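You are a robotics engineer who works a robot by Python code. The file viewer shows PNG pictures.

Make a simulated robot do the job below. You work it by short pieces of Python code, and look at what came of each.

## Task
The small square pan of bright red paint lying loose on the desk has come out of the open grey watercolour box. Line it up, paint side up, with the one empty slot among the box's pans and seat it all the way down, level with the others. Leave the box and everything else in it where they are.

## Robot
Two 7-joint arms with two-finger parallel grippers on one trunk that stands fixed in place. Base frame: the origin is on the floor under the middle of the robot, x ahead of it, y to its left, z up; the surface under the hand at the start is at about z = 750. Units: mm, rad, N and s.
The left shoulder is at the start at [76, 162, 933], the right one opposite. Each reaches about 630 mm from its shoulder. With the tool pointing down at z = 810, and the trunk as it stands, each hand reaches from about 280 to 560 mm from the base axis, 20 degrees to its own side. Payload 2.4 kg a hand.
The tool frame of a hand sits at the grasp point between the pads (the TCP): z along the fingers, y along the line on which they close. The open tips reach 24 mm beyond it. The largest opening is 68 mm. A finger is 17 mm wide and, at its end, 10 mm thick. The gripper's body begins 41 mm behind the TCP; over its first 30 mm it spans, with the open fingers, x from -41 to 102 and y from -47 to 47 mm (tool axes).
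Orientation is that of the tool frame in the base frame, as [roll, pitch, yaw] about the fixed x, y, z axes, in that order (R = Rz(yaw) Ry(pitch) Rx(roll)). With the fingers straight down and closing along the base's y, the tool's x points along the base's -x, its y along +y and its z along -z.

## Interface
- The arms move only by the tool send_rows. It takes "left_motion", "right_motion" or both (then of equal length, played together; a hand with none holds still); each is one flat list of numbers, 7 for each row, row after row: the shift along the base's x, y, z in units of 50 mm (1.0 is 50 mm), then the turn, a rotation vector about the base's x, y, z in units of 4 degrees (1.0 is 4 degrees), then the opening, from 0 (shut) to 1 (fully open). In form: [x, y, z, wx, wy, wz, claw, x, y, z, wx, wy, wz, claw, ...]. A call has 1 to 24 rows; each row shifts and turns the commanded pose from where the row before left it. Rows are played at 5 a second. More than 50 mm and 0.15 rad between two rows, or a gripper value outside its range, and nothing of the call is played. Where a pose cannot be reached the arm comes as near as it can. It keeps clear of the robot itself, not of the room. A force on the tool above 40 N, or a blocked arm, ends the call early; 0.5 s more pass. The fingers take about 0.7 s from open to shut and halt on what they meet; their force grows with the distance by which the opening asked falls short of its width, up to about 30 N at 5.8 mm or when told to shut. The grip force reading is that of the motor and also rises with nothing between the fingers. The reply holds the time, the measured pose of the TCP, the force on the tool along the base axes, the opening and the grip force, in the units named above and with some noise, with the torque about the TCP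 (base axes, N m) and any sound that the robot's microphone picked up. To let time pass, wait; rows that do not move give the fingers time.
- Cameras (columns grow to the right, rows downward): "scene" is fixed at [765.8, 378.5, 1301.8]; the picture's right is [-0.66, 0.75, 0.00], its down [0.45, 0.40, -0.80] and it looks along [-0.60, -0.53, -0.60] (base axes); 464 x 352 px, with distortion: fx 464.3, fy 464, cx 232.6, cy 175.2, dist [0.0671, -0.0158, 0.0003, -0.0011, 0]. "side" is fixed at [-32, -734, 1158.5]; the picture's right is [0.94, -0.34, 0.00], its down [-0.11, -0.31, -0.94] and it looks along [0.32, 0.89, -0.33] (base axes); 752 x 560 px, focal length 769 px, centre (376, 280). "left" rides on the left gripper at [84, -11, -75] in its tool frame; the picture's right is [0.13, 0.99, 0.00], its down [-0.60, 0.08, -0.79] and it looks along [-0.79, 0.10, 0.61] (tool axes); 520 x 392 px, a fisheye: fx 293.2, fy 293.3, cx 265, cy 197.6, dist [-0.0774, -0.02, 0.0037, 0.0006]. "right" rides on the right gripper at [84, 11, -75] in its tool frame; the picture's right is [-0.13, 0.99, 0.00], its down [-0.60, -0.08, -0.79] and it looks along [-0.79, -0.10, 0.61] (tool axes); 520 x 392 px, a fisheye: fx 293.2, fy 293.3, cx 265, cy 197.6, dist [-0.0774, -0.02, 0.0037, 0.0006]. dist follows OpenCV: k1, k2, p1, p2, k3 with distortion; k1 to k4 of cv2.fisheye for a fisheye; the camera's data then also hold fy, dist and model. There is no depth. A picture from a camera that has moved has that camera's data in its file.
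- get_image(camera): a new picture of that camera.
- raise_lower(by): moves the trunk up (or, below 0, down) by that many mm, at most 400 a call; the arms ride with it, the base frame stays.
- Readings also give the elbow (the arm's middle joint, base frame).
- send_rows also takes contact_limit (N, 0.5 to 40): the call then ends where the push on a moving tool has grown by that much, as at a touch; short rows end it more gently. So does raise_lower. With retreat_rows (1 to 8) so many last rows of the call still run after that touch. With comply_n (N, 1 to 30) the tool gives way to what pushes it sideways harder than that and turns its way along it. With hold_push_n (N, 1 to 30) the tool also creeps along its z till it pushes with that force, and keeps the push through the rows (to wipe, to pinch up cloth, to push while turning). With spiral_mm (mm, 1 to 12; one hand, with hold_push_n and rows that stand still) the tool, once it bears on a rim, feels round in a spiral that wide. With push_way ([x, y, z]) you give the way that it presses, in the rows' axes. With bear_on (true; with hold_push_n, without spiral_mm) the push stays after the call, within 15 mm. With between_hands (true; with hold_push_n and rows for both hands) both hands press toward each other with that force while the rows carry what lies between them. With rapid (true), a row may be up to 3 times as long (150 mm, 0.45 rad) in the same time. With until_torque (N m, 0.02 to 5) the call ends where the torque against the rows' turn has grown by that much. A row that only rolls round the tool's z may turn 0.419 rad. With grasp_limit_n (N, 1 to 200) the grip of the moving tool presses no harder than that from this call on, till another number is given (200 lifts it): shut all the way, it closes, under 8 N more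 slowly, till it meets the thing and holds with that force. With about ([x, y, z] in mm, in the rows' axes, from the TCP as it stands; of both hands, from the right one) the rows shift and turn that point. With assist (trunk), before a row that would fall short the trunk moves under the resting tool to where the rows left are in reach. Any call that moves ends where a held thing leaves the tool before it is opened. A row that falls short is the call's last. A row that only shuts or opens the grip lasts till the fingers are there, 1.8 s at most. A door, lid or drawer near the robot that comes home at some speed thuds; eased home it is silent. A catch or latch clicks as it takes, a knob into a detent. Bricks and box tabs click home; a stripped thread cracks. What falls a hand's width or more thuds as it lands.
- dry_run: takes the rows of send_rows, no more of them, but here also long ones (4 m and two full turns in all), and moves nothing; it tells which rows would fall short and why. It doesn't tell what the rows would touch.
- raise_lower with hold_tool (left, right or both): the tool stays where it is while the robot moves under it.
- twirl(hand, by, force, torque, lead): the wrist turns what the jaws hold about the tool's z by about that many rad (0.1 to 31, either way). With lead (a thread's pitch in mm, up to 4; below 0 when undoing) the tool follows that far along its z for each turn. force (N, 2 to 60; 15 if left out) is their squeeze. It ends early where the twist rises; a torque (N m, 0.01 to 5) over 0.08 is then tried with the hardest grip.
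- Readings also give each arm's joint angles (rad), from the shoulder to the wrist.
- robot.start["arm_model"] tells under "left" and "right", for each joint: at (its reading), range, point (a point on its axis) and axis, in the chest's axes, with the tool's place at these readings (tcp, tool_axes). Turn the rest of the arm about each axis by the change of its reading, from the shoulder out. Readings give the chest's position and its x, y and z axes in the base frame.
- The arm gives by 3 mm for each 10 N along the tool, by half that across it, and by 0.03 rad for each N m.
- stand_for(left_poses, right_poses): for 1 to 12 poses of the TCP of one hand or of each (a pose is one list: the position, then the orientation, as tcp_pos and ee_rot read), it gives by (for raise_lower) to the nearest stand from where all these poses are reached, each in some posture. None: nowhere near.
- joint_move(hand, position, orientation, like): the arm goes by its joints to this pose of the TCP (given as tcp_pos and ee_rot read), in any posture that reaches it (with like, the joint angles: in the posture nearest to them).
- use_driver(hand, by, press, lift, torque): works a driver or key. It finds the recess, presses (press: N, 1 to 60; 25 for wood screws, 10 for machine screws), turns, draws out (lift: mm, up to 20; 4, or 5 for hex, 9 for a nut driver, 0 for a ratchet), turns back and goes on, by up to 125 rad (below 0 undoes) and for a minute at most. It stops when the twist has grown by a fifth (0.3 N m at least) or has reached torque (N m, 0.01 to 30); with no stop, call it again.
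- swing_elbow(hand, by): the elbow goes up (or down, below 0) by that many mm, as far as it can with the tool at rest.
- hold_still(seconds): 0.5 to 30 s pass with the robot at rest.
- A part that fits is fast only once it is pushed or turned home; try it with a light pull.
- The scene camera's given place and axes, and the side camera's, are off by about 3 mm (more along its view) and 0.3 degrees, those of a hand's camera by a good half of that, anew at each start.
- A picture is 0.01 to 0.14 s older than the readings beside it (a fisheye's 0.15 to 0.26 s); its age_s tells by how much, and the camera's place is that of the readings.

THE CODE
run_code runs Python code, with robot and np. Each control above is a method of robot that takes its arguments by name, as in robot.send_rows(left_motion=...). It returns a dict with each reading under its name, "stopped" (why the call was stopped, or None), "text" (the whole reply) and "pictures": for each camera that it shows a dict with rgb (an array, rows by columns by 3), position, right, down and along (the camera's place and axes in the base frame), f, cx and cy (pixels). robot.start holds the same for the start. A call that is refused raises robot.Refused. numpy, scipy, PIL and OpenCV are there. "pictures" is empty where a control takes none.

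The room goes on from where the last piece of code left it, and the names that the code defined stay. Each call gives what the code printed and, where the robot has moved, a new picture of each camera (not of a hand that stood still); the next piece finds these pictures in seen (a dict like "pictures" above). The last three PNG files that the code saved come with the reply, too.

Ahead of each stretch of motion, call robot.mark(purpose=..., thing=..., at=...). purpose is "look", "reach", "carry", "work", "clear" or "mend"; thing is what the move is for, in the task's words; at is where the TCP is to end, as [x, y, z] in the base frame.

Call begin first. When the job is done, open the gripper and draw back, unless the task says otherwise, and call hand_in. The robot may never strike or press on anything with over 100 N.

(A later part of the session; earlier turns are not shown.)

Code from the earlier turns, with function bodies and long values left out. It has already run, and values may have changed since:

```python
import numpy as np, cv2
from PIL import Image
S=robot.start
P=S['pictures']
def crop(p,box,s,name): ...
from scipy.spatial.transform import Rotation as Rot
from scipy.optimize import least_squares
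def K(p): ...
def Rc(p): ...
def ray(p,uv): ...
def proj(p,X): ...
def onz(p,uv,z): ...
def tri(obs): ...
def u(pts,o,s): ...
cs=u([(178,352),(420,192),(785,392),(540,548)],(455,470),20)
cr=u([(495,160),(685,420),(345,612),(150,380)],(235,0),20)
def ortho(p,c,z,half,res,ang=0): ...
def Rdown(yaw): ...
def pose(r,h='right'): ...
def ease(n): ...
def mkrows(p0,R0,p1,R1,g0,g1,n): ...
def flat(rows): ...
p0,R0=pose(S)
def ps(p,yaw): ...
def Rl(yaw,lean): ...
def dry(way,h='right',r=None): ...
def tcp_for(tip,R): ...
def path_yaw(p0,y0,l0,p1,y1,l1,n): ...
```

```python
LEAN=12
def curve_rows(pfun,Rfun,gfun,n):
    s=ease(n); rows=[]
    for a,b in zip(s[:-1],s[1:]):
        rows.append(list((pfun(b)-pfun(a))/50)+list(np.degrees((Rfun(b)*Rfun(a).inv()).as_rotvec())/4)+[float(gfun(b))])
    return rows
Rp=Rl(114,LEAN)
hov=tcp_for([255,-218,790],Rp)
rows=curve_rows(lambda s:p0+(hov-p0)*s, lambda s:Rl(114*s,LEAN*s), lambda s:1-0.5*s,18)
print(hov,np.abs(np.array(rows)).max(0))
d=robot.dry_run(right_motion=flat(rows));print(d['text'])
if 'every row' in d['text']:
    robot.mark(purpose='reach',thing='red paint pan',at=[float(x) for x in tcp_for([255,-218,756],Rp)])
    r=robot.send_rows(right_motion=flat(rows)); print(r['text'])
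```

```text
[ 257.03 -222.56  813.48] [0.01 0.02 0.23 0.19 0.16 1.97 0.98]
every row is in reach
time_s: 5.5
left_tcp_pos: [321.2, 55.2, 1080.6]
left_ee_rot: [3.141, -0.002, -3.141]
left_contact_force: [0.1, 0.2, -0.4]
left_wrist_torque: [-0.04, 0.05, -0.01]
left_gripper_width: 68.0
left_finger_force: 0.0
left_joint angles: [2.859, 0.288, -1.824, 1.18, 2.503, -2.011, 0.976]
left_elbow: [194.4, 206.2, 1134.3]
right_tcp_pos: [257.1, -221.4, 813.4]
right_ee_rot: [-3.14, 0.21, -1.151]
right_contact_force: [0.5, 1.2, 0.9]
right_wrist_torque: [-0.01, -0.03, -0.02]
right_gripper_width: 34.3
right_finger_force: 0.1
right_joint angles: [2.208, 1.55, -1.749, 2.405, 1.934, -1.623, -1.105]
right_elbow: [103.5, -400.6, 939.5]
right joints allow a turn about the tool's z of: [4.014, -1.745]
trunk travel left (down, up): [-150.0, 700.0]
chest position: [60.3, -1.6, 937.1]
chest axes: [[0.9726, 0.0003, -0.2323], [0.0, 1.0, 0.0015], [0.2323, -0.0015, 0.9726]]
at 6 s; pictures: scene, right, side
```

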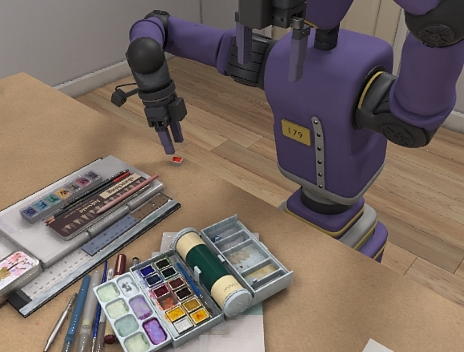

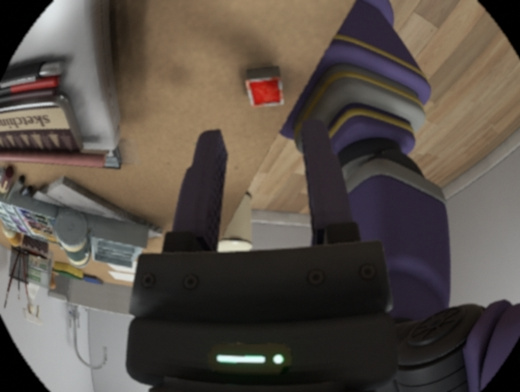

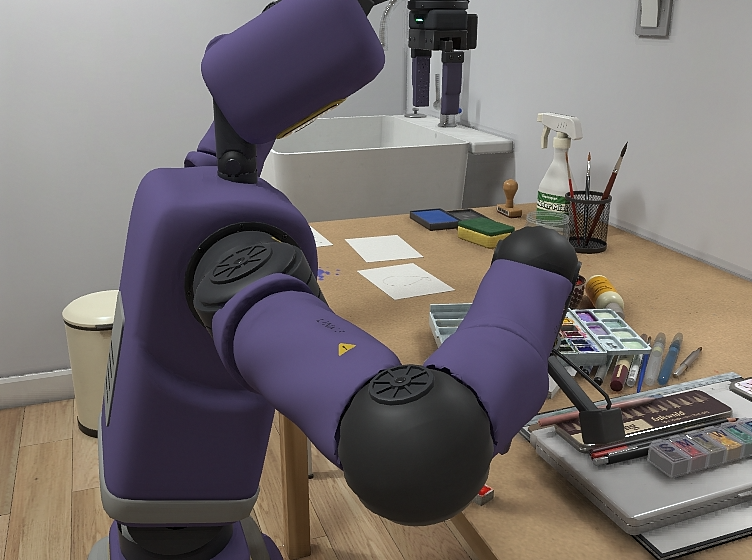

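```python
def grab(cam,n=6):
    ps_=[]
    for i in range(n):
        g=robot.get_image(camera=cam); ps_.append(g['pictures'][cam])
    p=dict(ps_[-1]); p['rgb']=np.clip(np.mean([q['rgb'].astype(float) for q in ps_],0)+.5,0,255).astype(np.uint8)
    for k in ('position','right','down','along'): p[k]=np.mean([q[k] for q in ps_],0)
    p['all']=[{k:q[k] for k in ('position','right','down','along')} for q in ps_]
    return p,g
H1,g=grab('right'); print(g['text']); print([q['position'] for q in H1['all']])
r1=r
SC1,_=grab('scene')
crop(H1,(235,55,295,115),16,'a.png')
def bright(p,gam=.6):
    q=dict(p); q['rgb']=(255*(p['rgb']/255.)**gam).astype(np.uint8); return q
crop(bright(H1),(180,105,350,190),7,'b.png')
crop(SC1,(145,115,205,175),16,'c.png')
```

```text
taken
[array([ 288.5, -314.9,  870.8]), array([ 288.5, -314.9,  870.8]), array([ 288.5, -314.9,  870.8]), array([ 288.5, -314.9,  870.8]), array([ 288.5, -314.9,  870.8]), array([ 288.5, -314.9,  870.8])]
at 6 s; pictures: a.png, b.png, c.png
```

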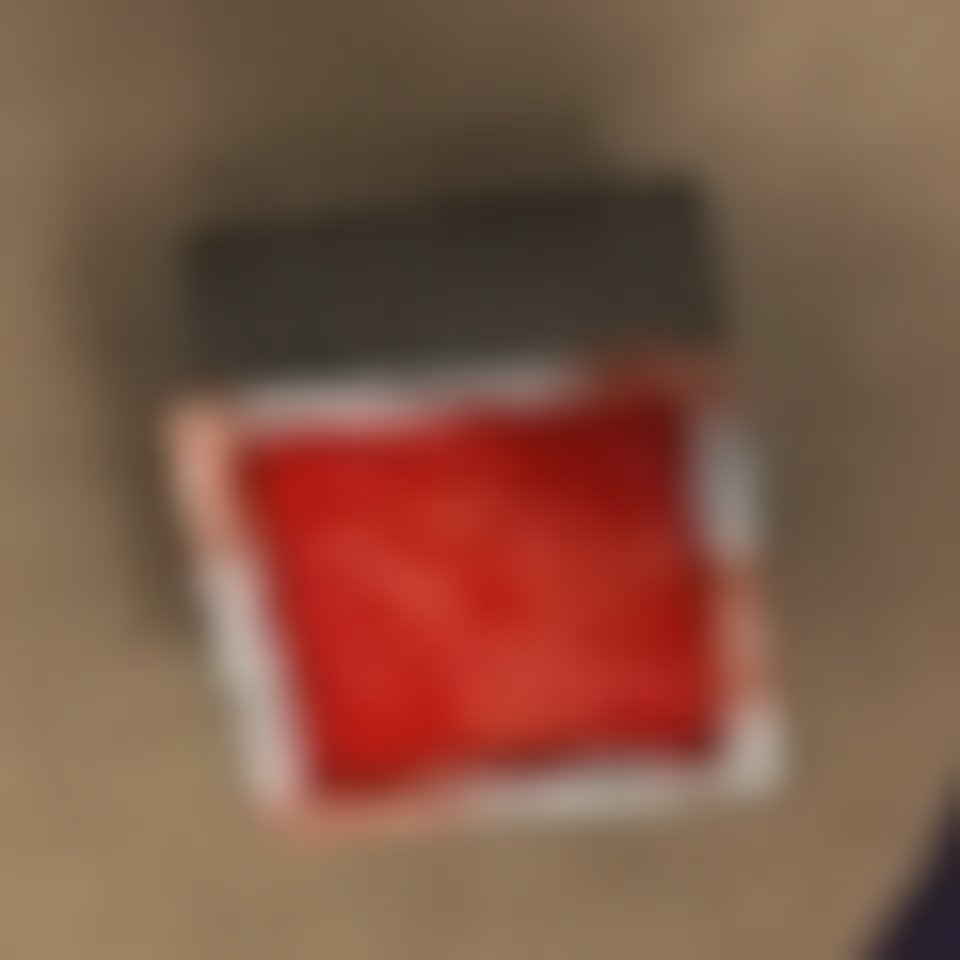

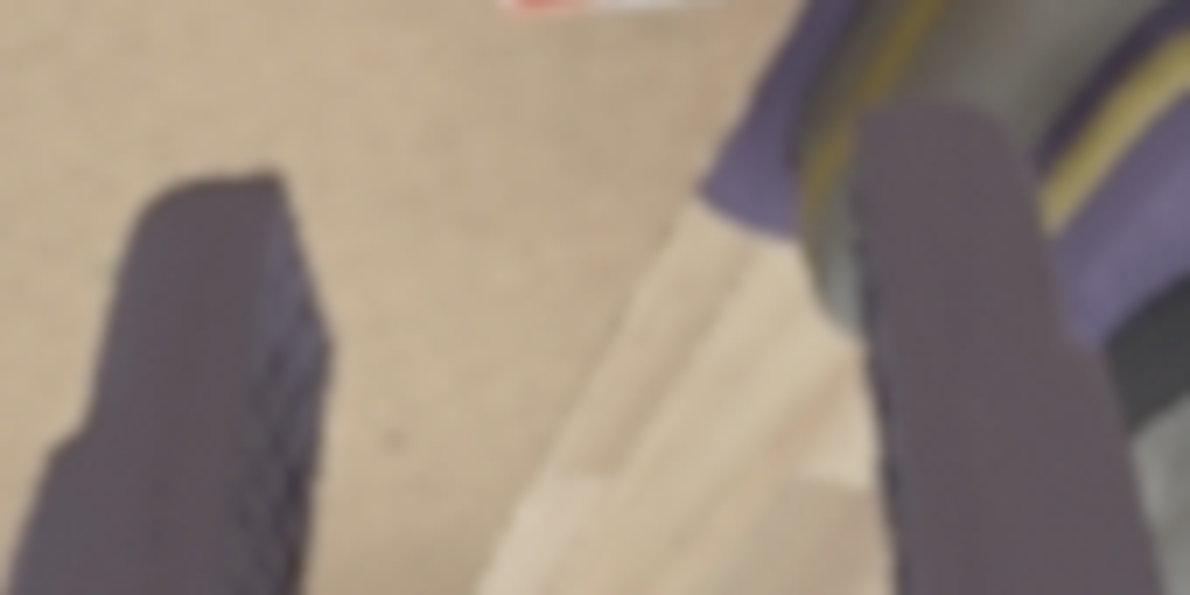

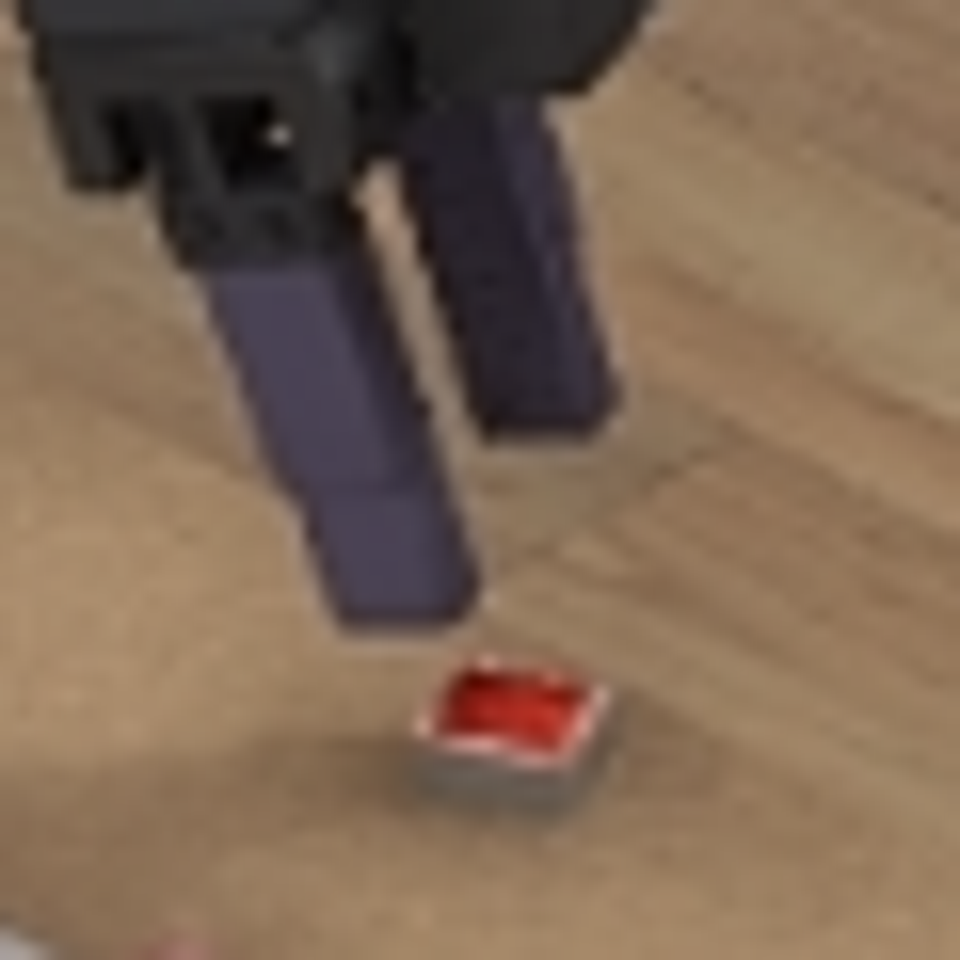

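```python
pT,RT=pose(r1)
print('cam in tool',RT.inv().apply(H1['position']-pT), RT.inv().apply(H1['along']))
pS,RS=pose(S); print('cam in tool start',RS.inv().apply(P['right']['position']-pS), RS.inv().apply(P['right']['along']))
w=34.3
tips={'a':[8.5,-w/2,24],'b':[-8.5,-w/2,24],'c':[8.5,w/2,24],'d':[-8.5,w/2,24]}
for k,v in tips.items(): print(k,(proj(H1,pT+RT.apply(v))[0]+.5-[180,105])*7, (proj(SC1,pT+RT.apply(v))[0]+.5-[145,115])*16)
for v in ([8.5,w/2+10,24],[-8.5,w/2+10,24],[8.5,-w/2-10,24],[-8.5,-w/2-10,24]): print(v,(proj(H1,pT+RT.apply(v))[0]+.5-[180,105])*7,(proj(SC1,pT+RT.apply(v))[0]+.5-[145,115])*16)
ch=u([(160,398),(738,345),(792,795),(268,845)],(235,55),16)
cb=u([(185,232),(705,175)],(235,55),16)
for z in (756,758,760):
    X=onz(H1,ch,z);e=np.roll(X,-1,0)-X;print(z,X.mean(0),np.linalg.norm(e,axis=1),np.degrees(np.arctan2(e[:,1],e[:,0])))
def cen(c):
    a=np.cross(np.cross([*c[0],1],[*c[2],1]),np.cross([*c[1],1],[*c[3],1])); return a[:2]/a[2]
print(tri([(H1,cen(ch)),(P['right'],cen(cr))]))
print(tri([(H1,cen(ch)),(P['right'],cen(cr)),(P['side'],cen(cs)),(SC1,u([(515,712)],(145,115),16)[0])]))
```

```text
cam in tool [ 84.06   9.31 -76.62] [-0.79 -0.1   0.61]
cam in tool start [ 82.69  10.82 -73.72] [-0.79 -0.1   0.61]
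a [330.9  131.39] [405.34 556.07]
b [384.9  324.54] [528.59 554.62]
c [883.71  75.23] [513.28 412.1 ]
d [893.16 277.21] [633.72 409.78]
[8.5, 27.15, 24] [1044.19   65.22] [543.62 371.61]
[-8.5, 27.15, 24] [1040.57  266.85] [663.26 369.06]
[8.5, -27.15, 24] [178.65 152.76] [372.68 599.6 ]
[-8.5, -27.15, 24] [243.46 340.89] [496.78 598.42]
756 [ 253.69 -210.59  756.  ] [18.54 21.85 18.61 22.17] [-157.45  114.     23.52  -66.2 ]
758 [ 254.3 -212.4  758. ] [18.22 21.47 18.29 21.78] [-157.45  114.     23.52  -66.2 ]
760 [ 254.91 -214.22  760.  ] [17.9  21.09 17.96 21.4 ] [-157.45  114.     23.52  -66.2 ]
(array([ 255.02, -217.88,  763.38]), [array([ 2. , -0.7]), array([0.6, 0.7])])
(array([ 255.96, -216.93,  758.12]), [array([-0.6, -6.5]), array([1.8, 0.1]), array([ 1.5, -0.9]), array([ 1.2, -1.1])])
at 6 s; pictures: none, as the robot has not moved
```

```python
print(g.keys())
for nm,q in (('r1',r1['pictures']['right']),('seen',seen['right']),('H1',H1)):
    print(nm,q['position'],q['age_s'],RT.inv().apply(q['position']-pT)); print(np.round(RT.inv().as_matrix()@Rc(q),4).T.tolist())
print(np.round(RS.inv().as_matrix()@Rc(P['right']),4).T.tolist())
L1,_=grab('left'); pL,RL=pose(r1,'left'); print(L1['position'],RL.inv().apply(L1['position']-pL))
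pL0,RL0=pose(S,'left'); print(P['left']['position'],RL0.inv().apply(P['left']['position']-pL0))
def fk(r,h='right'):
    m=S['arm_model'][h]; q=np.array(r[h+'_joint angles'])-np.array(m['at'])
    T=np.eye(4)
    for a,p,d in zip(m['axis'],m['point'],q):
        Rr=Rot.from_rotvec(np.array(a)/np.linalg.norm(a)*d).as_matrix(); M=np.eye(4);M[:3,:3]=Rr;M[:3,3]=np.array(p)-Rr@np.array(p);T=T@M
    C=np.array(r['chest axes']).T
    return np.array(r['chest position'])+C@(T[:3,:3]@np.array(m['tcp'])+T[:3,3])
print(fk(S),pS,fk(r1),pT)
crop(bright(P['right']),(150,105,390,190),5,'b.png')
```

```text
dict_keys(['stopped', 'text', 'taken', 'pictures'])
Traceback (most recent call last):
  File "code11", line 3, in <module>
    for nm,q in (('r1',r1['pictures']['right']),('seen',seen['right']),('H1',H1)):
                       ~~~~~~~~~~~~~~^^^^^^^^^
KeyError: 'right'
at 6 s; pictures: none, as the robot has not moved
```

```python
for nm,q in (('seen',seen.get('right',H1)),('H1',H1)):
    print(nm,q['position'],q['age_s'],RT.inv().apply(q['position']-pT)); print(np.round(RT.inv().as_matrix()@Rc(q),4).T.tolist())
print(np.round(RS.inv().as_matrix()@Rc(P['right']),4).T.tolist())
L1,_=grab('left'); pL,RL=pose(r1,'left'); print(L1['position'],RL.inv().apply(L1['position']-pL))
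pL0,RL0=pose(S,'left'); print(P['left']['position'],RL0.inv().apply(P['left']['position']-pL0))
def fk(r,h='right'):
    m=S['arm_model'][h]; q=np.array(r[h+'_joint angles'])-np.array(m['at'])
    T=np.eye(4)
    for a,p,d in zip(m['axis'],m['point'],q):
        Rr=Rot.from_rotvec(np.array(a)/np.linalg.norm(a)*d).as_matrix(); M=np.eye(4);M[:3,:3]=Rr;M[:3,3]=np.array(p)-Rr@np.array(p);T=T@M
    C=np.array(r['chest axes']).T
    return np.array(r['chest position'])+C@(T[:3,:3]@np.array(m['tcp'])+T[:3,3])
print(fk(S),pS,fk(r1),pT)
crop(bright(P['right']),(150,105,390,190),5,'b.png')
```

```text
seen [ 288.5 -314.9  870.8] 0.223 [ 84.06   9.31 -76.62]
[[-0.1293, 0.9916, -0.0017], [-0.6019, -0.0799, -0.7945], [-0.788, -0.1017, 0.6072]]
H1 [ 288.5 -314.9  870.8] 0.223 [ 84.06   9.31 -76.62]
[[-0.1293, 0.9916, -0.0017], [-0.6019, -0.0799, -0.7945], [-0.788, -0.1017, 0.6072]]
[[-0.1258, 0.992, -0.0013], [-0.603, -0.0775, -0.7939], [-0.7877, -0.0991, 0.608]]
[ 238.4   44.6 1157.9] [ 82.96 -10.51 -77.14]
[ 238.2   44.4 1158.1] [ 82.91 -10.41 -77.21]
[ 247.61 -207.31  982.07] [ 252.4 -208.9  980.8] [ 252.34 -220.31  815.52] [ 257.1 -221.4  813.4]
at 6 s; pictures: b.png
```

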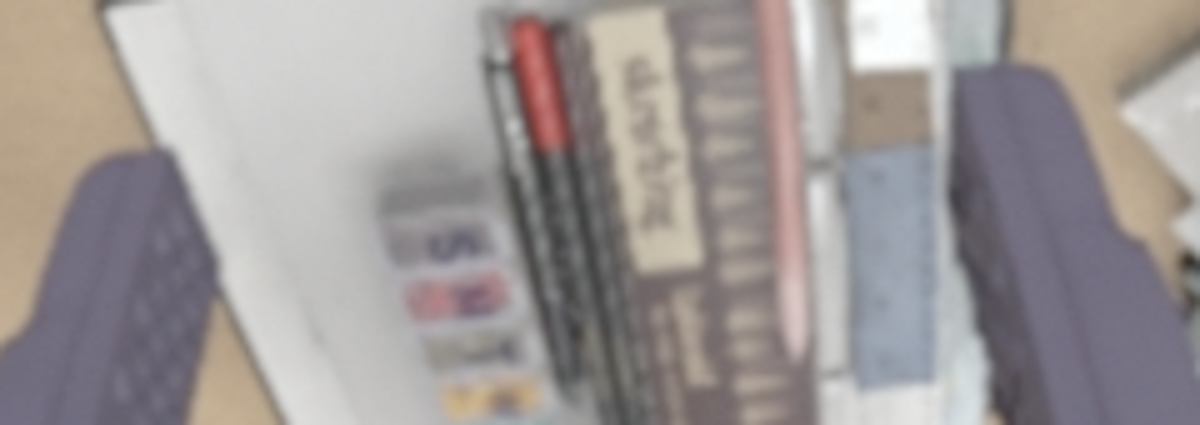

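```python
r1b=robot.hold_still(seconds=0.5)
print(r1b['right_tcp_pos'],r1b['right_ee_rot'],r1b['right_gripper_width'],r1b['chest position'])
H1b,_=grab('right',3); pT,RT=pose(r1b); print(H1b['position'],RT.inv().apply(H1b['position']-pT))
print(np.round(RT.inv().as_matrix()@Rc(H1b),4).T.tolist())
print(np.abs(H1b['rgb'].astype(float)-H1['rgb']).mean())
crop(H1b,(235,55,295,115),16,'a.png')
```

```text
[257.2, -221.4, 813.5] [-3.14, 0.21, -1.151] 34.3 [60.4, -1.6, 937.1]
[ 288.5 -314.9  870.8] [ 84.04   9.4  -76.51]
[[-0.1291, 0.9916, -0.0017], [-0.6019, -0.0797, -0.7946], [-0.7881, -0.1016, 0.6072]]
3.2799172553636837
at 6 s; pictures: scene, side, a.png
```

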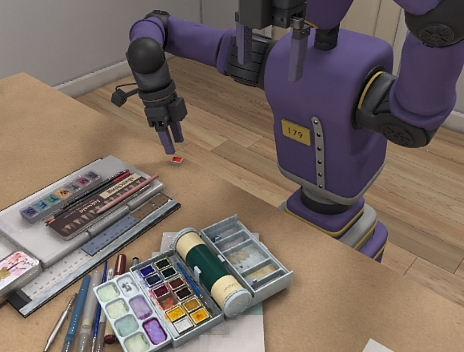

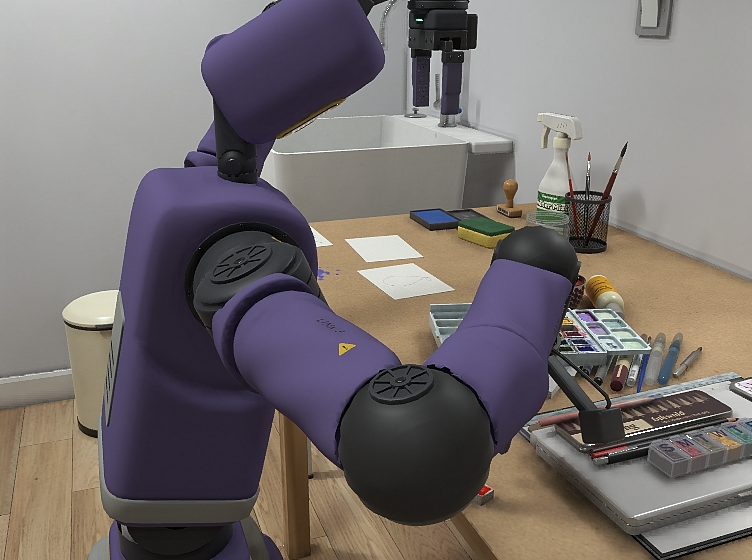

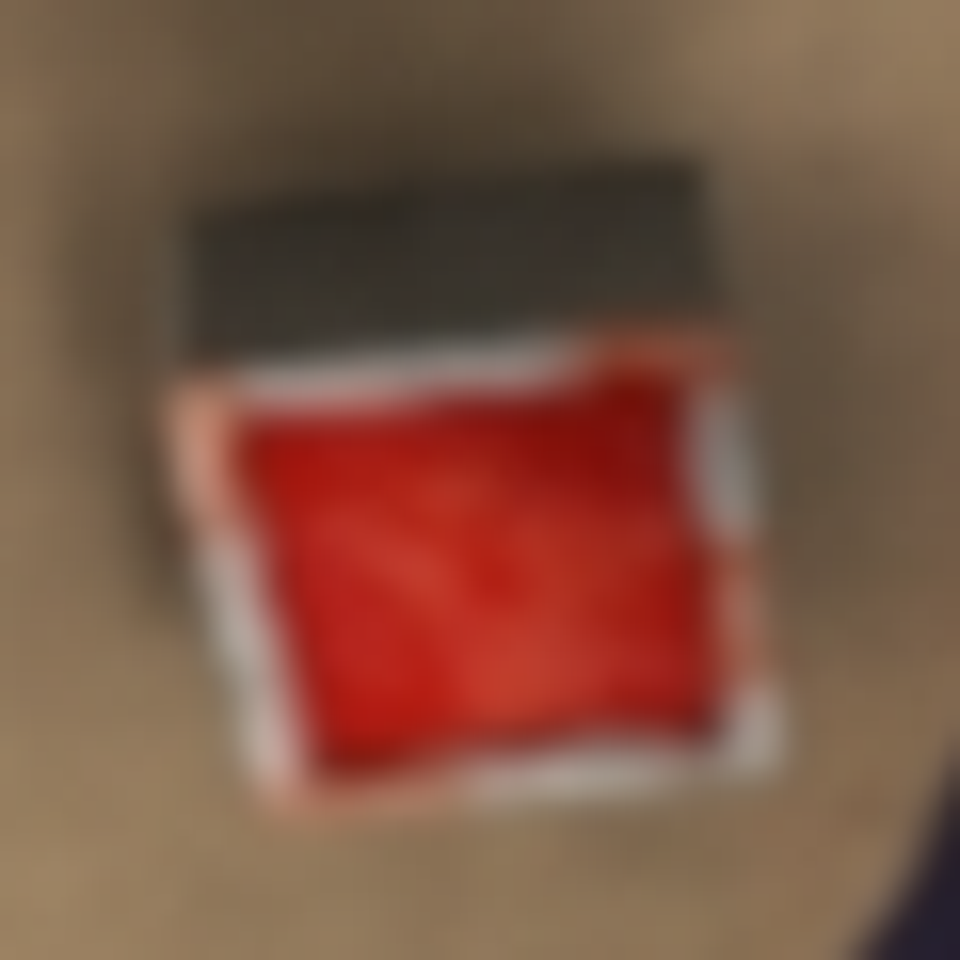

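```python
M0=np.array([[-0.1275,0.9918,0],[-0.6035,-0.0776,-0.7936],[-0.7871,-0.1012,0.6085]]).T
u_,s_,v_=np.linalg.svd(M0);M0=u_@v_
def toolcam(x):
    M=Rot.from_rotvec(x[3:6]).as_matrix()@M0
    q={k:H1[k] for k in ('f','fy','cx','cy','dist','model')}
    q.update(position=np.array([84,11,-75.])+x[:3],right=M[:,0],down=M[:,1],along=M[:,2]); return q
fo=[(34.3,1,-1,u([(278,170)],(180,105),7)[0]),(34.3,-1,-1,u([(333,345)],(180,105),7)[0]),(34.3,1,1,u([(860,112)],(180,105),7)[0]),
    (68,1,-1,u([(172,150)],(150,105),5)[0]),(68,-1,-1,u([(219,268)],(150,105),5)[0]),(68,1,1,u([(957,70)],(150,105),5)[0]),(68,-1,1,u([(949,205)],(150,105),5)[0])]
def res(x):
    c=toolcam(x);o=[]
    for w,sx,sy,uv in fo: o+=list((proj(c,[sx*(8.5+x[7]),sy*(w+x[6])/2,24])[0]-uv)/0.5)
    return np.r_[o,x[:3]/1.5,x[3:6]/0.003,x[6]/2,x[7]/0.7]
sol=least_squares(res,np.zeros(8),x_scale=[1,1,1,.01,.01,.01,1,1]); XM=sol.x; print(XM[:3],XM[3:6]*1000,XM[6:],res(XM)[:14]*.5)
def handcam(r,pic,x=None):
    c=toolcam(XM if x is None else x); p,R=pose(r)
    q=dict(c); q['position']=p+R.apply(c['position'])
    for k in ('right','down','along'): q[k]=R.apply(c[k])
    q['rgb']=pic['rgb']; return q
C1=handcam(r1b,H1b)
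ch=u([(160,378),(738,325),(792,775),(268,825)],(235,55),16); cb=u([(185,212),(705,155)],(235,55),16)
X,e=tri([(C1,cen(ch)),(SC1,u([(548,682)],(145,115),16)[0])]);print('rel scene',X,e)
C0=handcam(S,P['right']); print('two hand views',tri([(C1,cen(ch)),(C0,cen(cr))]))
for z in (757,759,761):
    X=onz(C1,ch,z);e=np.roll(X,-1,0)-X;print(z,X.mean(0),np.linalg.norm(e,axis=1),np.degrees(np.arctan2(e[:,1],e[:,0])))
    for h in (8,9,10):
        B=onz(C1,cb,z-h); print('   h',h,'bottom w',np.linalg.norm(B[0]-B[1]),'inset',(B.mean(0)-X[:2].mean(0))@np.array([np.cos(np.radians(114)),np.sin(np.radians(114)),0]))
```

```text
[0.37 0.84 0.33] [ 0.64  0.21 -1.54] [ 1.58 -0.66] [ 0.15  0.2  -0.08  0.5  -0.13  0.15 -0.2  -0.39  0.24  0.08  0.03 -0.05  0.07 -0.53]
rel scene [ 253.29 -216.85  758.69] [array([-0.2, -0.2]), array([ 0.1, -0. ])]
two hand views (array([ 253.46, -218.14,  760.13]), [array([ 0.3, -0.1]), array([0.1, 0.1])])
757 [ 252.74 -215.38  757.  ] [17.98 21.07 18.03 21.38] [-157.16  114.17   23.84  -65.98]
   h 8 bottom w 16.80191054760163 inset -0.7086853722363444
   h 9 bottom w 16.942013816447933 inset 0.07580054728769245
   h 10 bottom w 17.082117085294264 inset 0.8602864668117293
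759 [ 253.34 -217.17  759.  ] [17.66 20.69 17.71 21.  ] [-157.16  114.17   23.84  -65.98]
   h 8 bottom w 16.52170400990902 inset -0.5838774895690888
   h 9 bottom w 16.661807278755326 inset 0.2006084299549712
   h 10 bottom w 16.80191054760163 inset 0.9850943494790312
761 [ 253.94 -218.97  761.  ] [17.34 20.32 17.38 20.62] [-157.16  114.17   23.84  -65.98]
   h 8 bottom w 16.241497472216434 inset -0.4590696069018072
   h 9 bottom w 16.381600741062716 inset 0.32541631262225273
   h 10 bottom w 16.52170400990902 inset 1.1099022321462897
at 6 s; pictures: none, as the robot has not moved
```

```python
def goto(r,p1,R1,g0,g1,n,still=1,**kw):
    p,R=pose(r); rows=mkrows(p,R,p1,R1,g0,g1,n)+[[0]*6+[g1]]*still
    return robot.send_rows(right_motion=flat(rows),**kw)
def brief(r):
    p,R=pose(r); zz=R.apply([0,0,1]); yy=R.apply([0,1,0])
    print('t',r['time_s'],'stopped',r['stopped'],'tcp',p,'tip',p+R.apply([0,0,24]),'yaw %.2f lean %.2f roll %.2f'%(np.degrees(np.arctan2(yy[1],yy[0]))-90,np.degrees(np.arccos(-zz[2])),np.degrees(np.arcsin(yy[2]))),'F',r['right_contact_force'],'T',r['right_wrist_torque'],'w',r['right_gripper_width'],'grip',r['right_finger_force'])
    for l in r['text'].split('\n'):
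        if any(k in l for k in ('sound','heard','short','click','stop')): print('  >>',l)
G=tcp_for([253.4,-217.4,756.3],Rp)
robot.mark(purpose='reach',thing='red paint pan',at=[float(x) for x in G])
r2=goto(r1b,G,Rp,.5,.42,4,still=2); brief(r2)
H2,_=grab('right'); SC2,_=grab('scene')
crop(bright(H2,.75),(205,95,325,185),9,'a.png'); crop(SC2,(150,130,205,180),16,'c.png')
```

```text
t 8.0 stopped None tcp [ 255.3 -222.   779.4] tip [ 253.25 -217.46  755.92] yaw -246.37 lean 11.98 roll 0.15 F [-0.7, -0.3, -0.7] T [0.0, -0.06, -0.04] w 28.3 grip 0.0
at 8 s; pictures: scene, right, side, a.png, c.png
```

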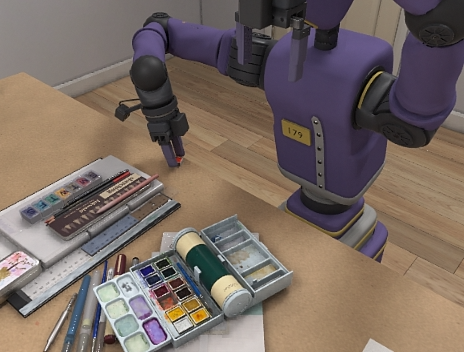

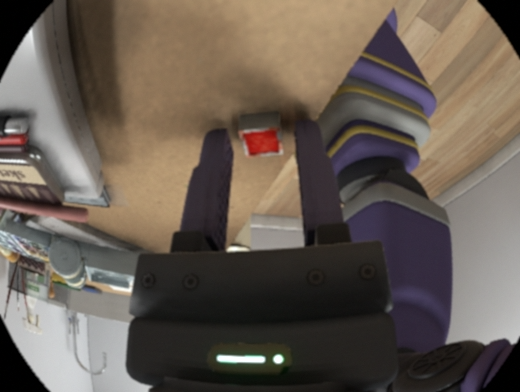

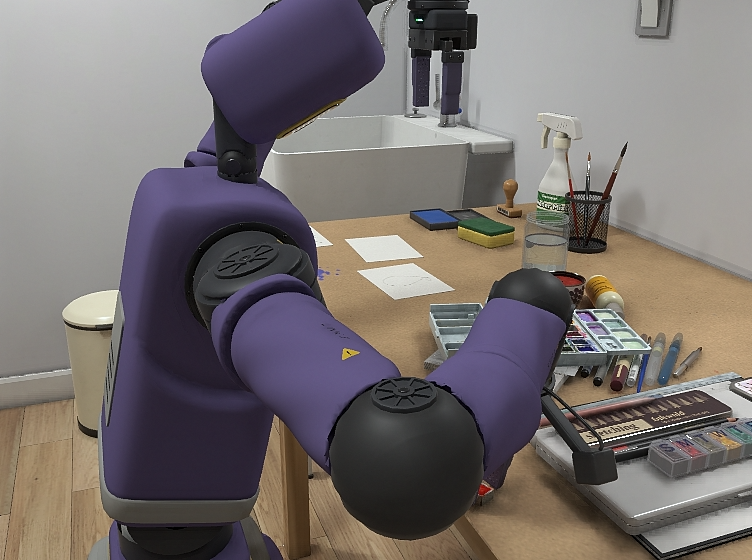

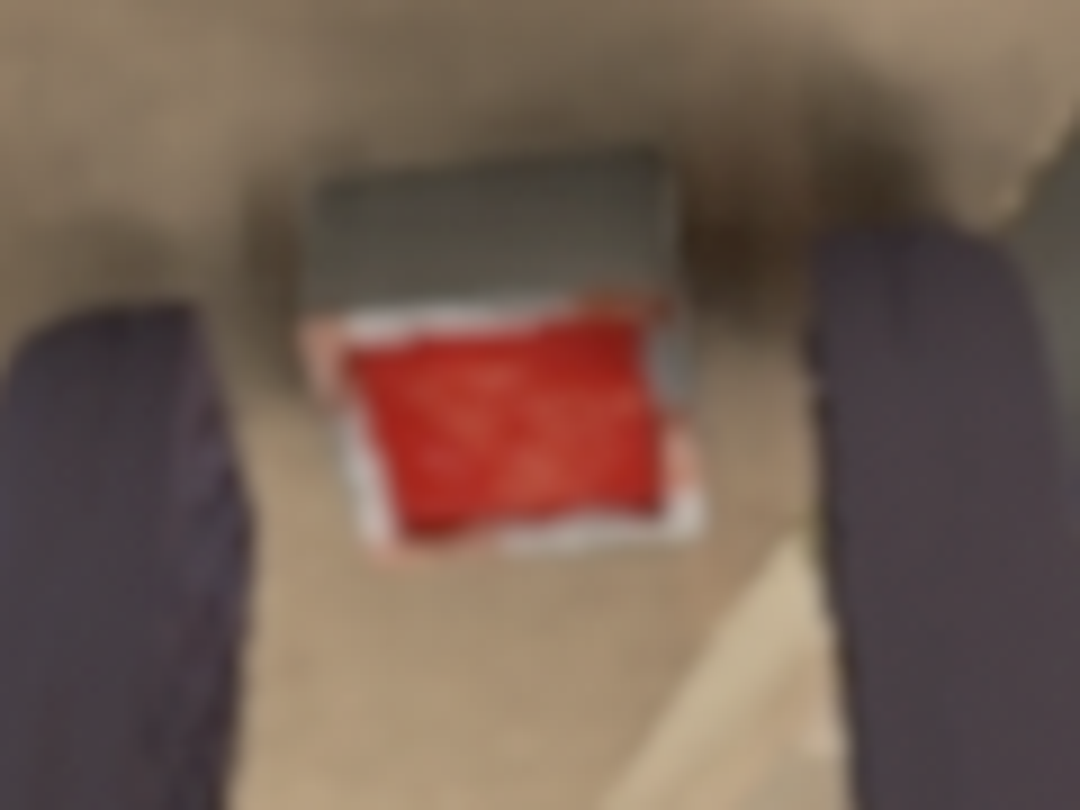

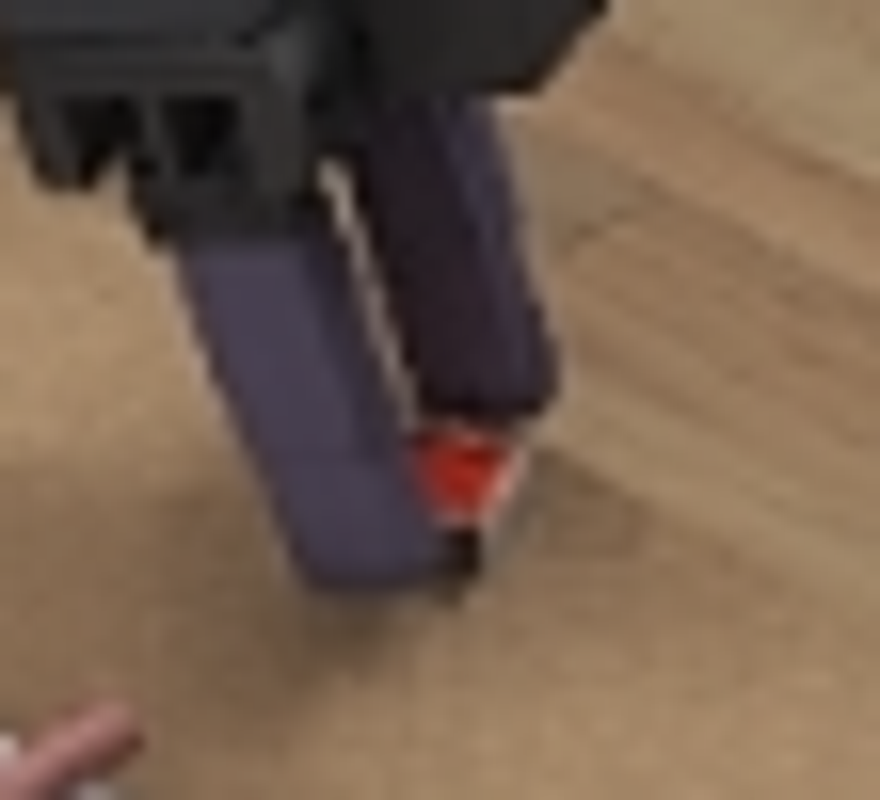

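```python
C2=handcam(r2,H2)
ch2=u([(300,322),(678,282),(708,538),(372,565)],(205,95),9); cb2=u([(312,183),(662,143)],(205,95),9)
print(tri([(C2,cen(ch2)),(C1,cen(ch))]), tri([(C2,cen(ch2)),(C0,cen(cr))]))
for z in (758,759,760):
    X=onz(C2,ch2,z);e=np.roll(X,-1,0)-X;print(z,X.mean(0),np.linalg.norm(e,axis=1),np.degrees(np.arctan2(e[:,1],e[:,0])))
p,R=pose(r2); print('cam in tool',R.inv().apply(H2['position']-p))
for sx in (1,-1):
    print(p+R.apply([sx*7.9,0,24]))
SD2,_=grab('side'); crop(SD2,(465,450,525,515),14,'a.png')
```

```text
(array([ 252.89, -215.21,  757.02]), [array([0.6, 0. ]), array([-0.5, -0. ])]) (array([ 253.81, -218.19,  759.2 ]), [array([ 0.5, -0.2]), array([0.1, 0.2])])
758 [ 253.45 -216.56  758.  ] [17.54 21.29 17.71 20.84] [-156.12  113.14   22.42  -67.34]
759 [ 253.84 -217.85  759.  ] [17.31 21.02 17.48 20.57] [-156.12  113.14   22.42  -67.34]
760 [ 254.24 -219.15  760.  ] [17.09 20.74 17.25 20.3 ] [-156.12  113.14   22.42  -67.34]
cam in tool [ 84.62  10.22 -76.39]
[ 256.34 -224.54  754.28]
[ 250.16 -210.38  757.56]
at 8 s; pictures: a.png
```

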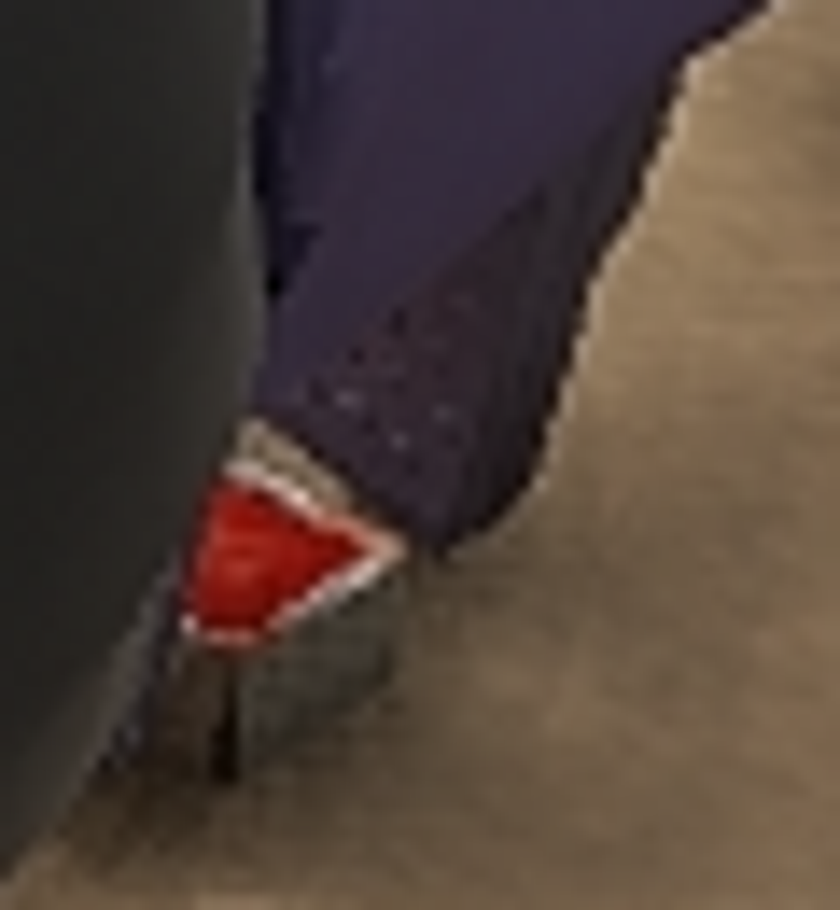

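```python
def dirv(a): return np.array([np.cos(np.radians(a)),np.sin(np.radians(a)),0])
f=p+R.apply([7.85,-(28.3+1.6)/2,24]); print(f)
fo_=u([(440,560)],(465,450),14)[0]; off=fo_-proj(SD2,f)[0]; print('off',off)
pc=u([(408,546)],(465,450),14)[0]-off
print(tri([(SD2,pc),(C2,ch2[0])]))
# scene
f2=p+R.apply([-7.85,(28.3+1.6)/2,24]); off2=u([(535,420)],(150,130),16)[0]-proj(SC2,f2)[0]; print(off2)
print(tri([(SC2,u([(530,447)],(150,130),16)[0]-off2),(C2,ch2[2])]))
```

```text
[ 270.02 -218.51  754.26]
off [1.21 0.76]
(array([ 265.55, -222.41,  758.34]), [array([0.2, 0.5]), array([-0.1,  1.1])])
[-2.    1.66]
(array([ 241.85, -211.45,  758.69]), [array([ 0.1, -0.1]), array([-0.4, -0.4])])
at 8 s; pictures: none, as the robot has not moved
```

```python
r3=robot.send_rows(right_motion=flat([[0]*6+[0.0],[0]*6+[0.0]]),grasp_limit_n=12); brief(r3)
H3,_=grab('right'); crop(bright(H3,.75),(205,95,325,185),9,'a.png')
```

```text
t 9.4 stopped None tcp [ 255.4 -221.7  779.3] tip [ 253.32 -217.2   755.82] yaw -246.19 lean 11.92 roll 0.20 F [-0.5, -0.8, -0.5] T [-0.01, 0.01, 0.02] w 17.1 grip 11.5
at 9 s; pictures: scene, right, side, a.png
```

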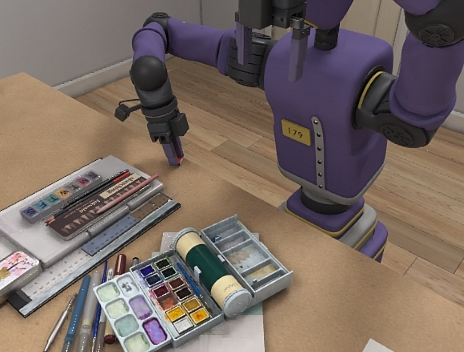

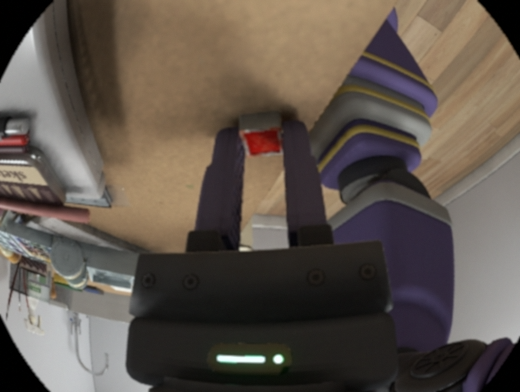

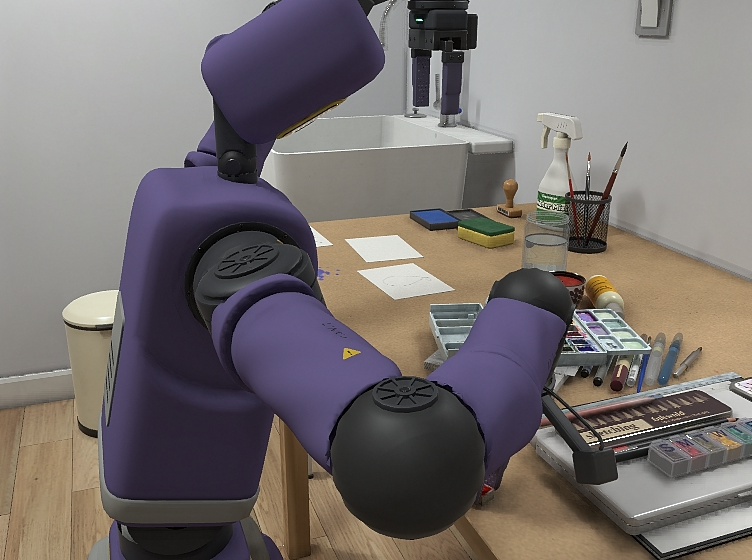

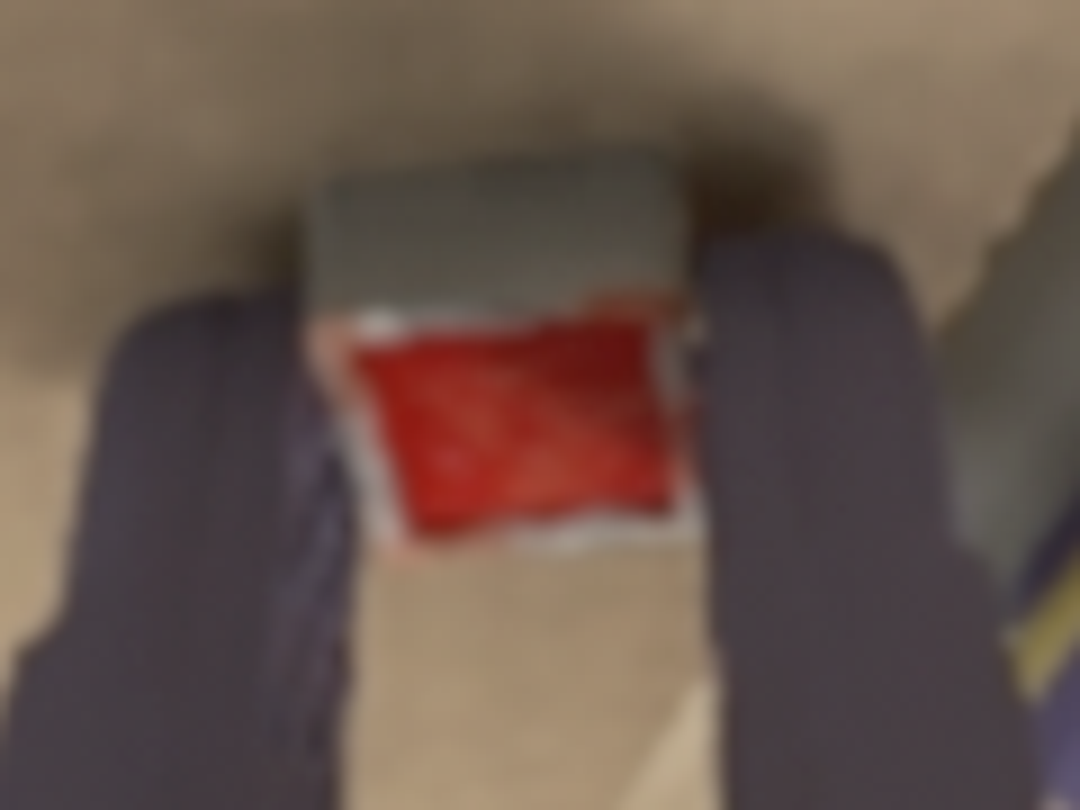

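```python
p3,R3=pose(r3); tip3=p3+R3.apply([0,0,24])
B=np.array([tip3,tip3+[0,0,105],[480,5,865],[514,38,802]])
def bez(s,B=B): return (1-s)**3*B[0]+3*s*(1-s)**2*B[1]+3*s*s*(1-s)*B[2]+s**3*B[3]
def Rf(s): return Rot.from_euler('z',-130*s,degrees=True)*R3
rows=curve_rows(lambda s:tcp_for(bez(s),Rf(s)),Rf,lambda s:0,22)+[[0]*7]*2
print(np.abs(np.array(rows)).max(0)); print(np.array([bez(s) for s in np.linspace(0,1,11)]))
d=robot.dry_run(right_motion=flat(rows));print(d['text'])
if 'every row' in d['text']:
    robot.mark(purpose='carry',thing='red paint pan',at=[float(x) for x in tcp_for([514,38,774],Rf(1))])
    r4=robot.send_rows(right_motion=flat(rows)); brief(r4); print(r4['right_joint angles'],r4['chest position'])
    H4,_=grab('right'); crop(bright(H4,.85),(175,35,355,175),7,'a.png')
```

```text
[0.41 0.42 0.2  0.   0.   1.84 0.  ]
[[ 253.32 -217.2   755.82]
 [ 259.7  -210.94  784.33]
 [ 277.17 -193.83  806.99]
 [ 303.2  -168.31  824.  ]
 [ 335.29 -136.87  835.58]
 [ 370.91 -101.97  841.91]
 [ 407.55  -66.09  843.2 ]
 [ 442.7   -31.68  839.65]
 [ 473.83   -1.21  831.47]
 [ 498.44   22.84  818.85]
 [ 514.     38.    802.  ]]
every row is in reach
t 14.5 stopped None tcp [510.4  41.5 826.2] tip [515.09  40.13 802.7 ] yaw -15.81 lean 11.75 roll -0.09 F [0.0, -0.3, -0.7] T [0.0, 0.0, -0.01] w 17.1 grip 11.5
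[2.04, -0.192, -1.827, 0.641, 1.765, -1.484, 1.089] [63.4, -0.2, 935.8]
at 14 s; pictures: scene, right, side, a.png
```

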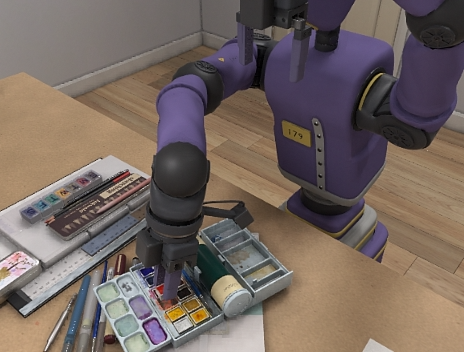

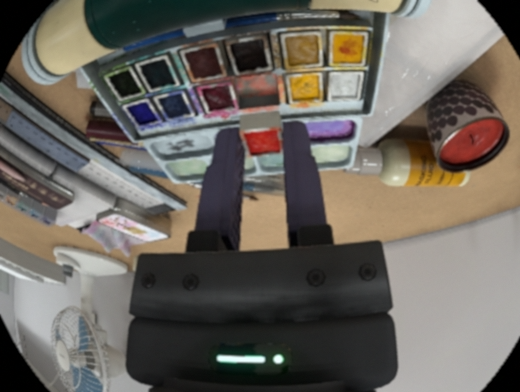

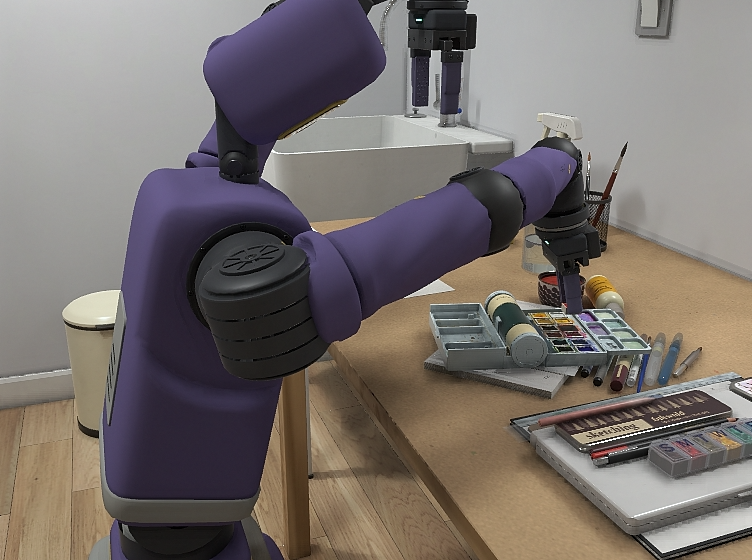

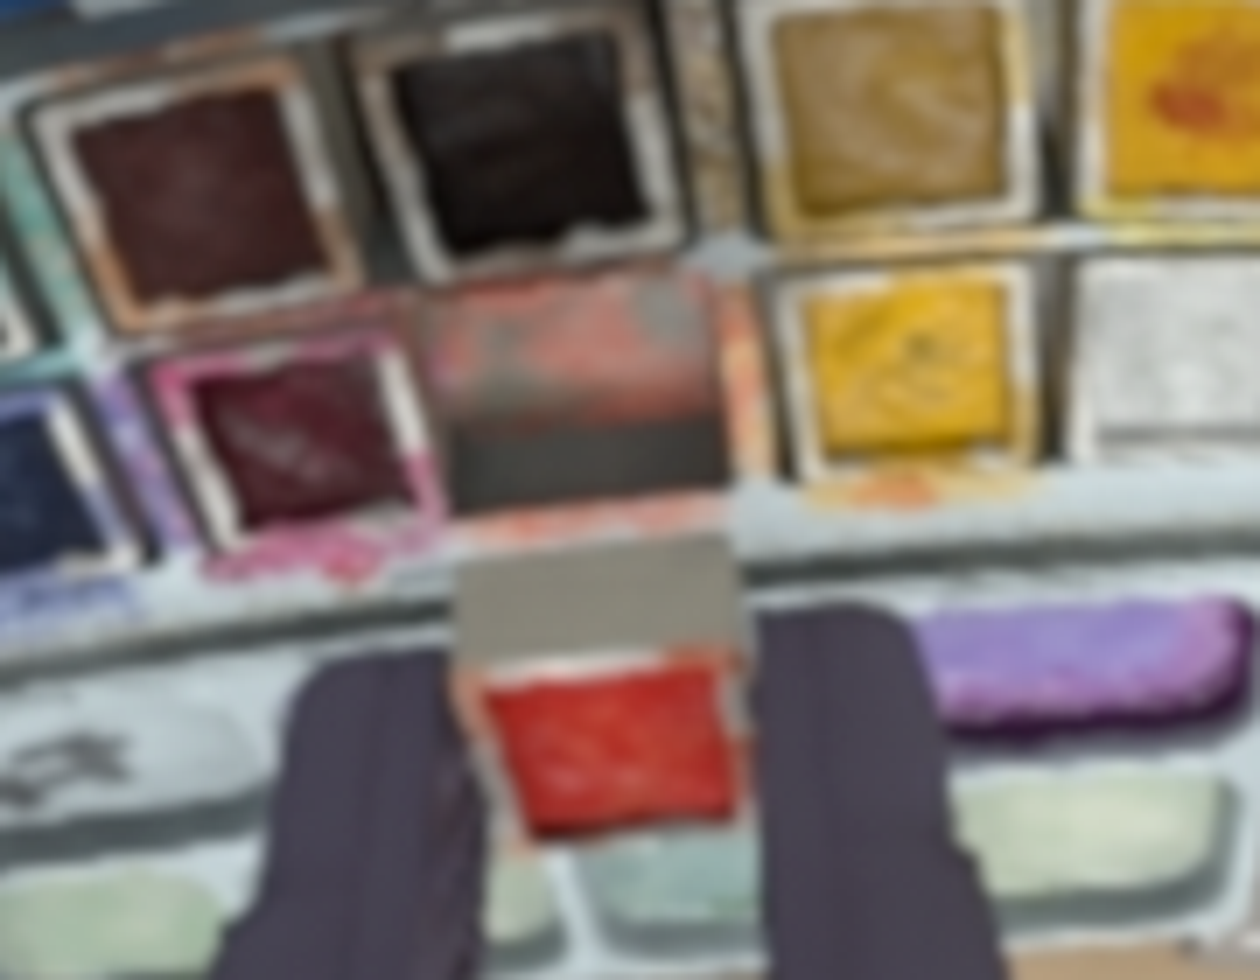

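```python
C4=handcam(r4,H4); p4,R4=pose(r4); print('cam in tool',R4.inv().apply(H4['position']-p4))
SC4,_=grab('scene'); SD4,_=grab('side')
def ortho_grid(p,c,z,half,res,ang,step=10):
    im=ortho(p,c,z,half,res,ang).copy(); n=im.shape[0]
    for k in range(-int(half//step),int(half//step)+1):
        v=int(round(n/2+k*step*res))
        cv2.line(im,(v,0),(v,12),(0,255,0),1);cv2.line(im,(0,v),(12,v),(0,255,0),1)
    cv2.drawMarker(im,(n//2,n//2),(0,255,0),cv2.MARKER_CROSS,14,1)
    return im
Image.fromarray(ortho_grid(C4,(503,42),772,75,9,-16)[300:1100]).save('a.png')
crop(SD4,(520,270,630,365),11,'b.png')
crop(SC4,(130,245,230,340),11,'c.png')
```

```text
cam in tool [ 83.51  10.83 -76.11]
at 14 s; pictures: a.png, b.png, c.png
```

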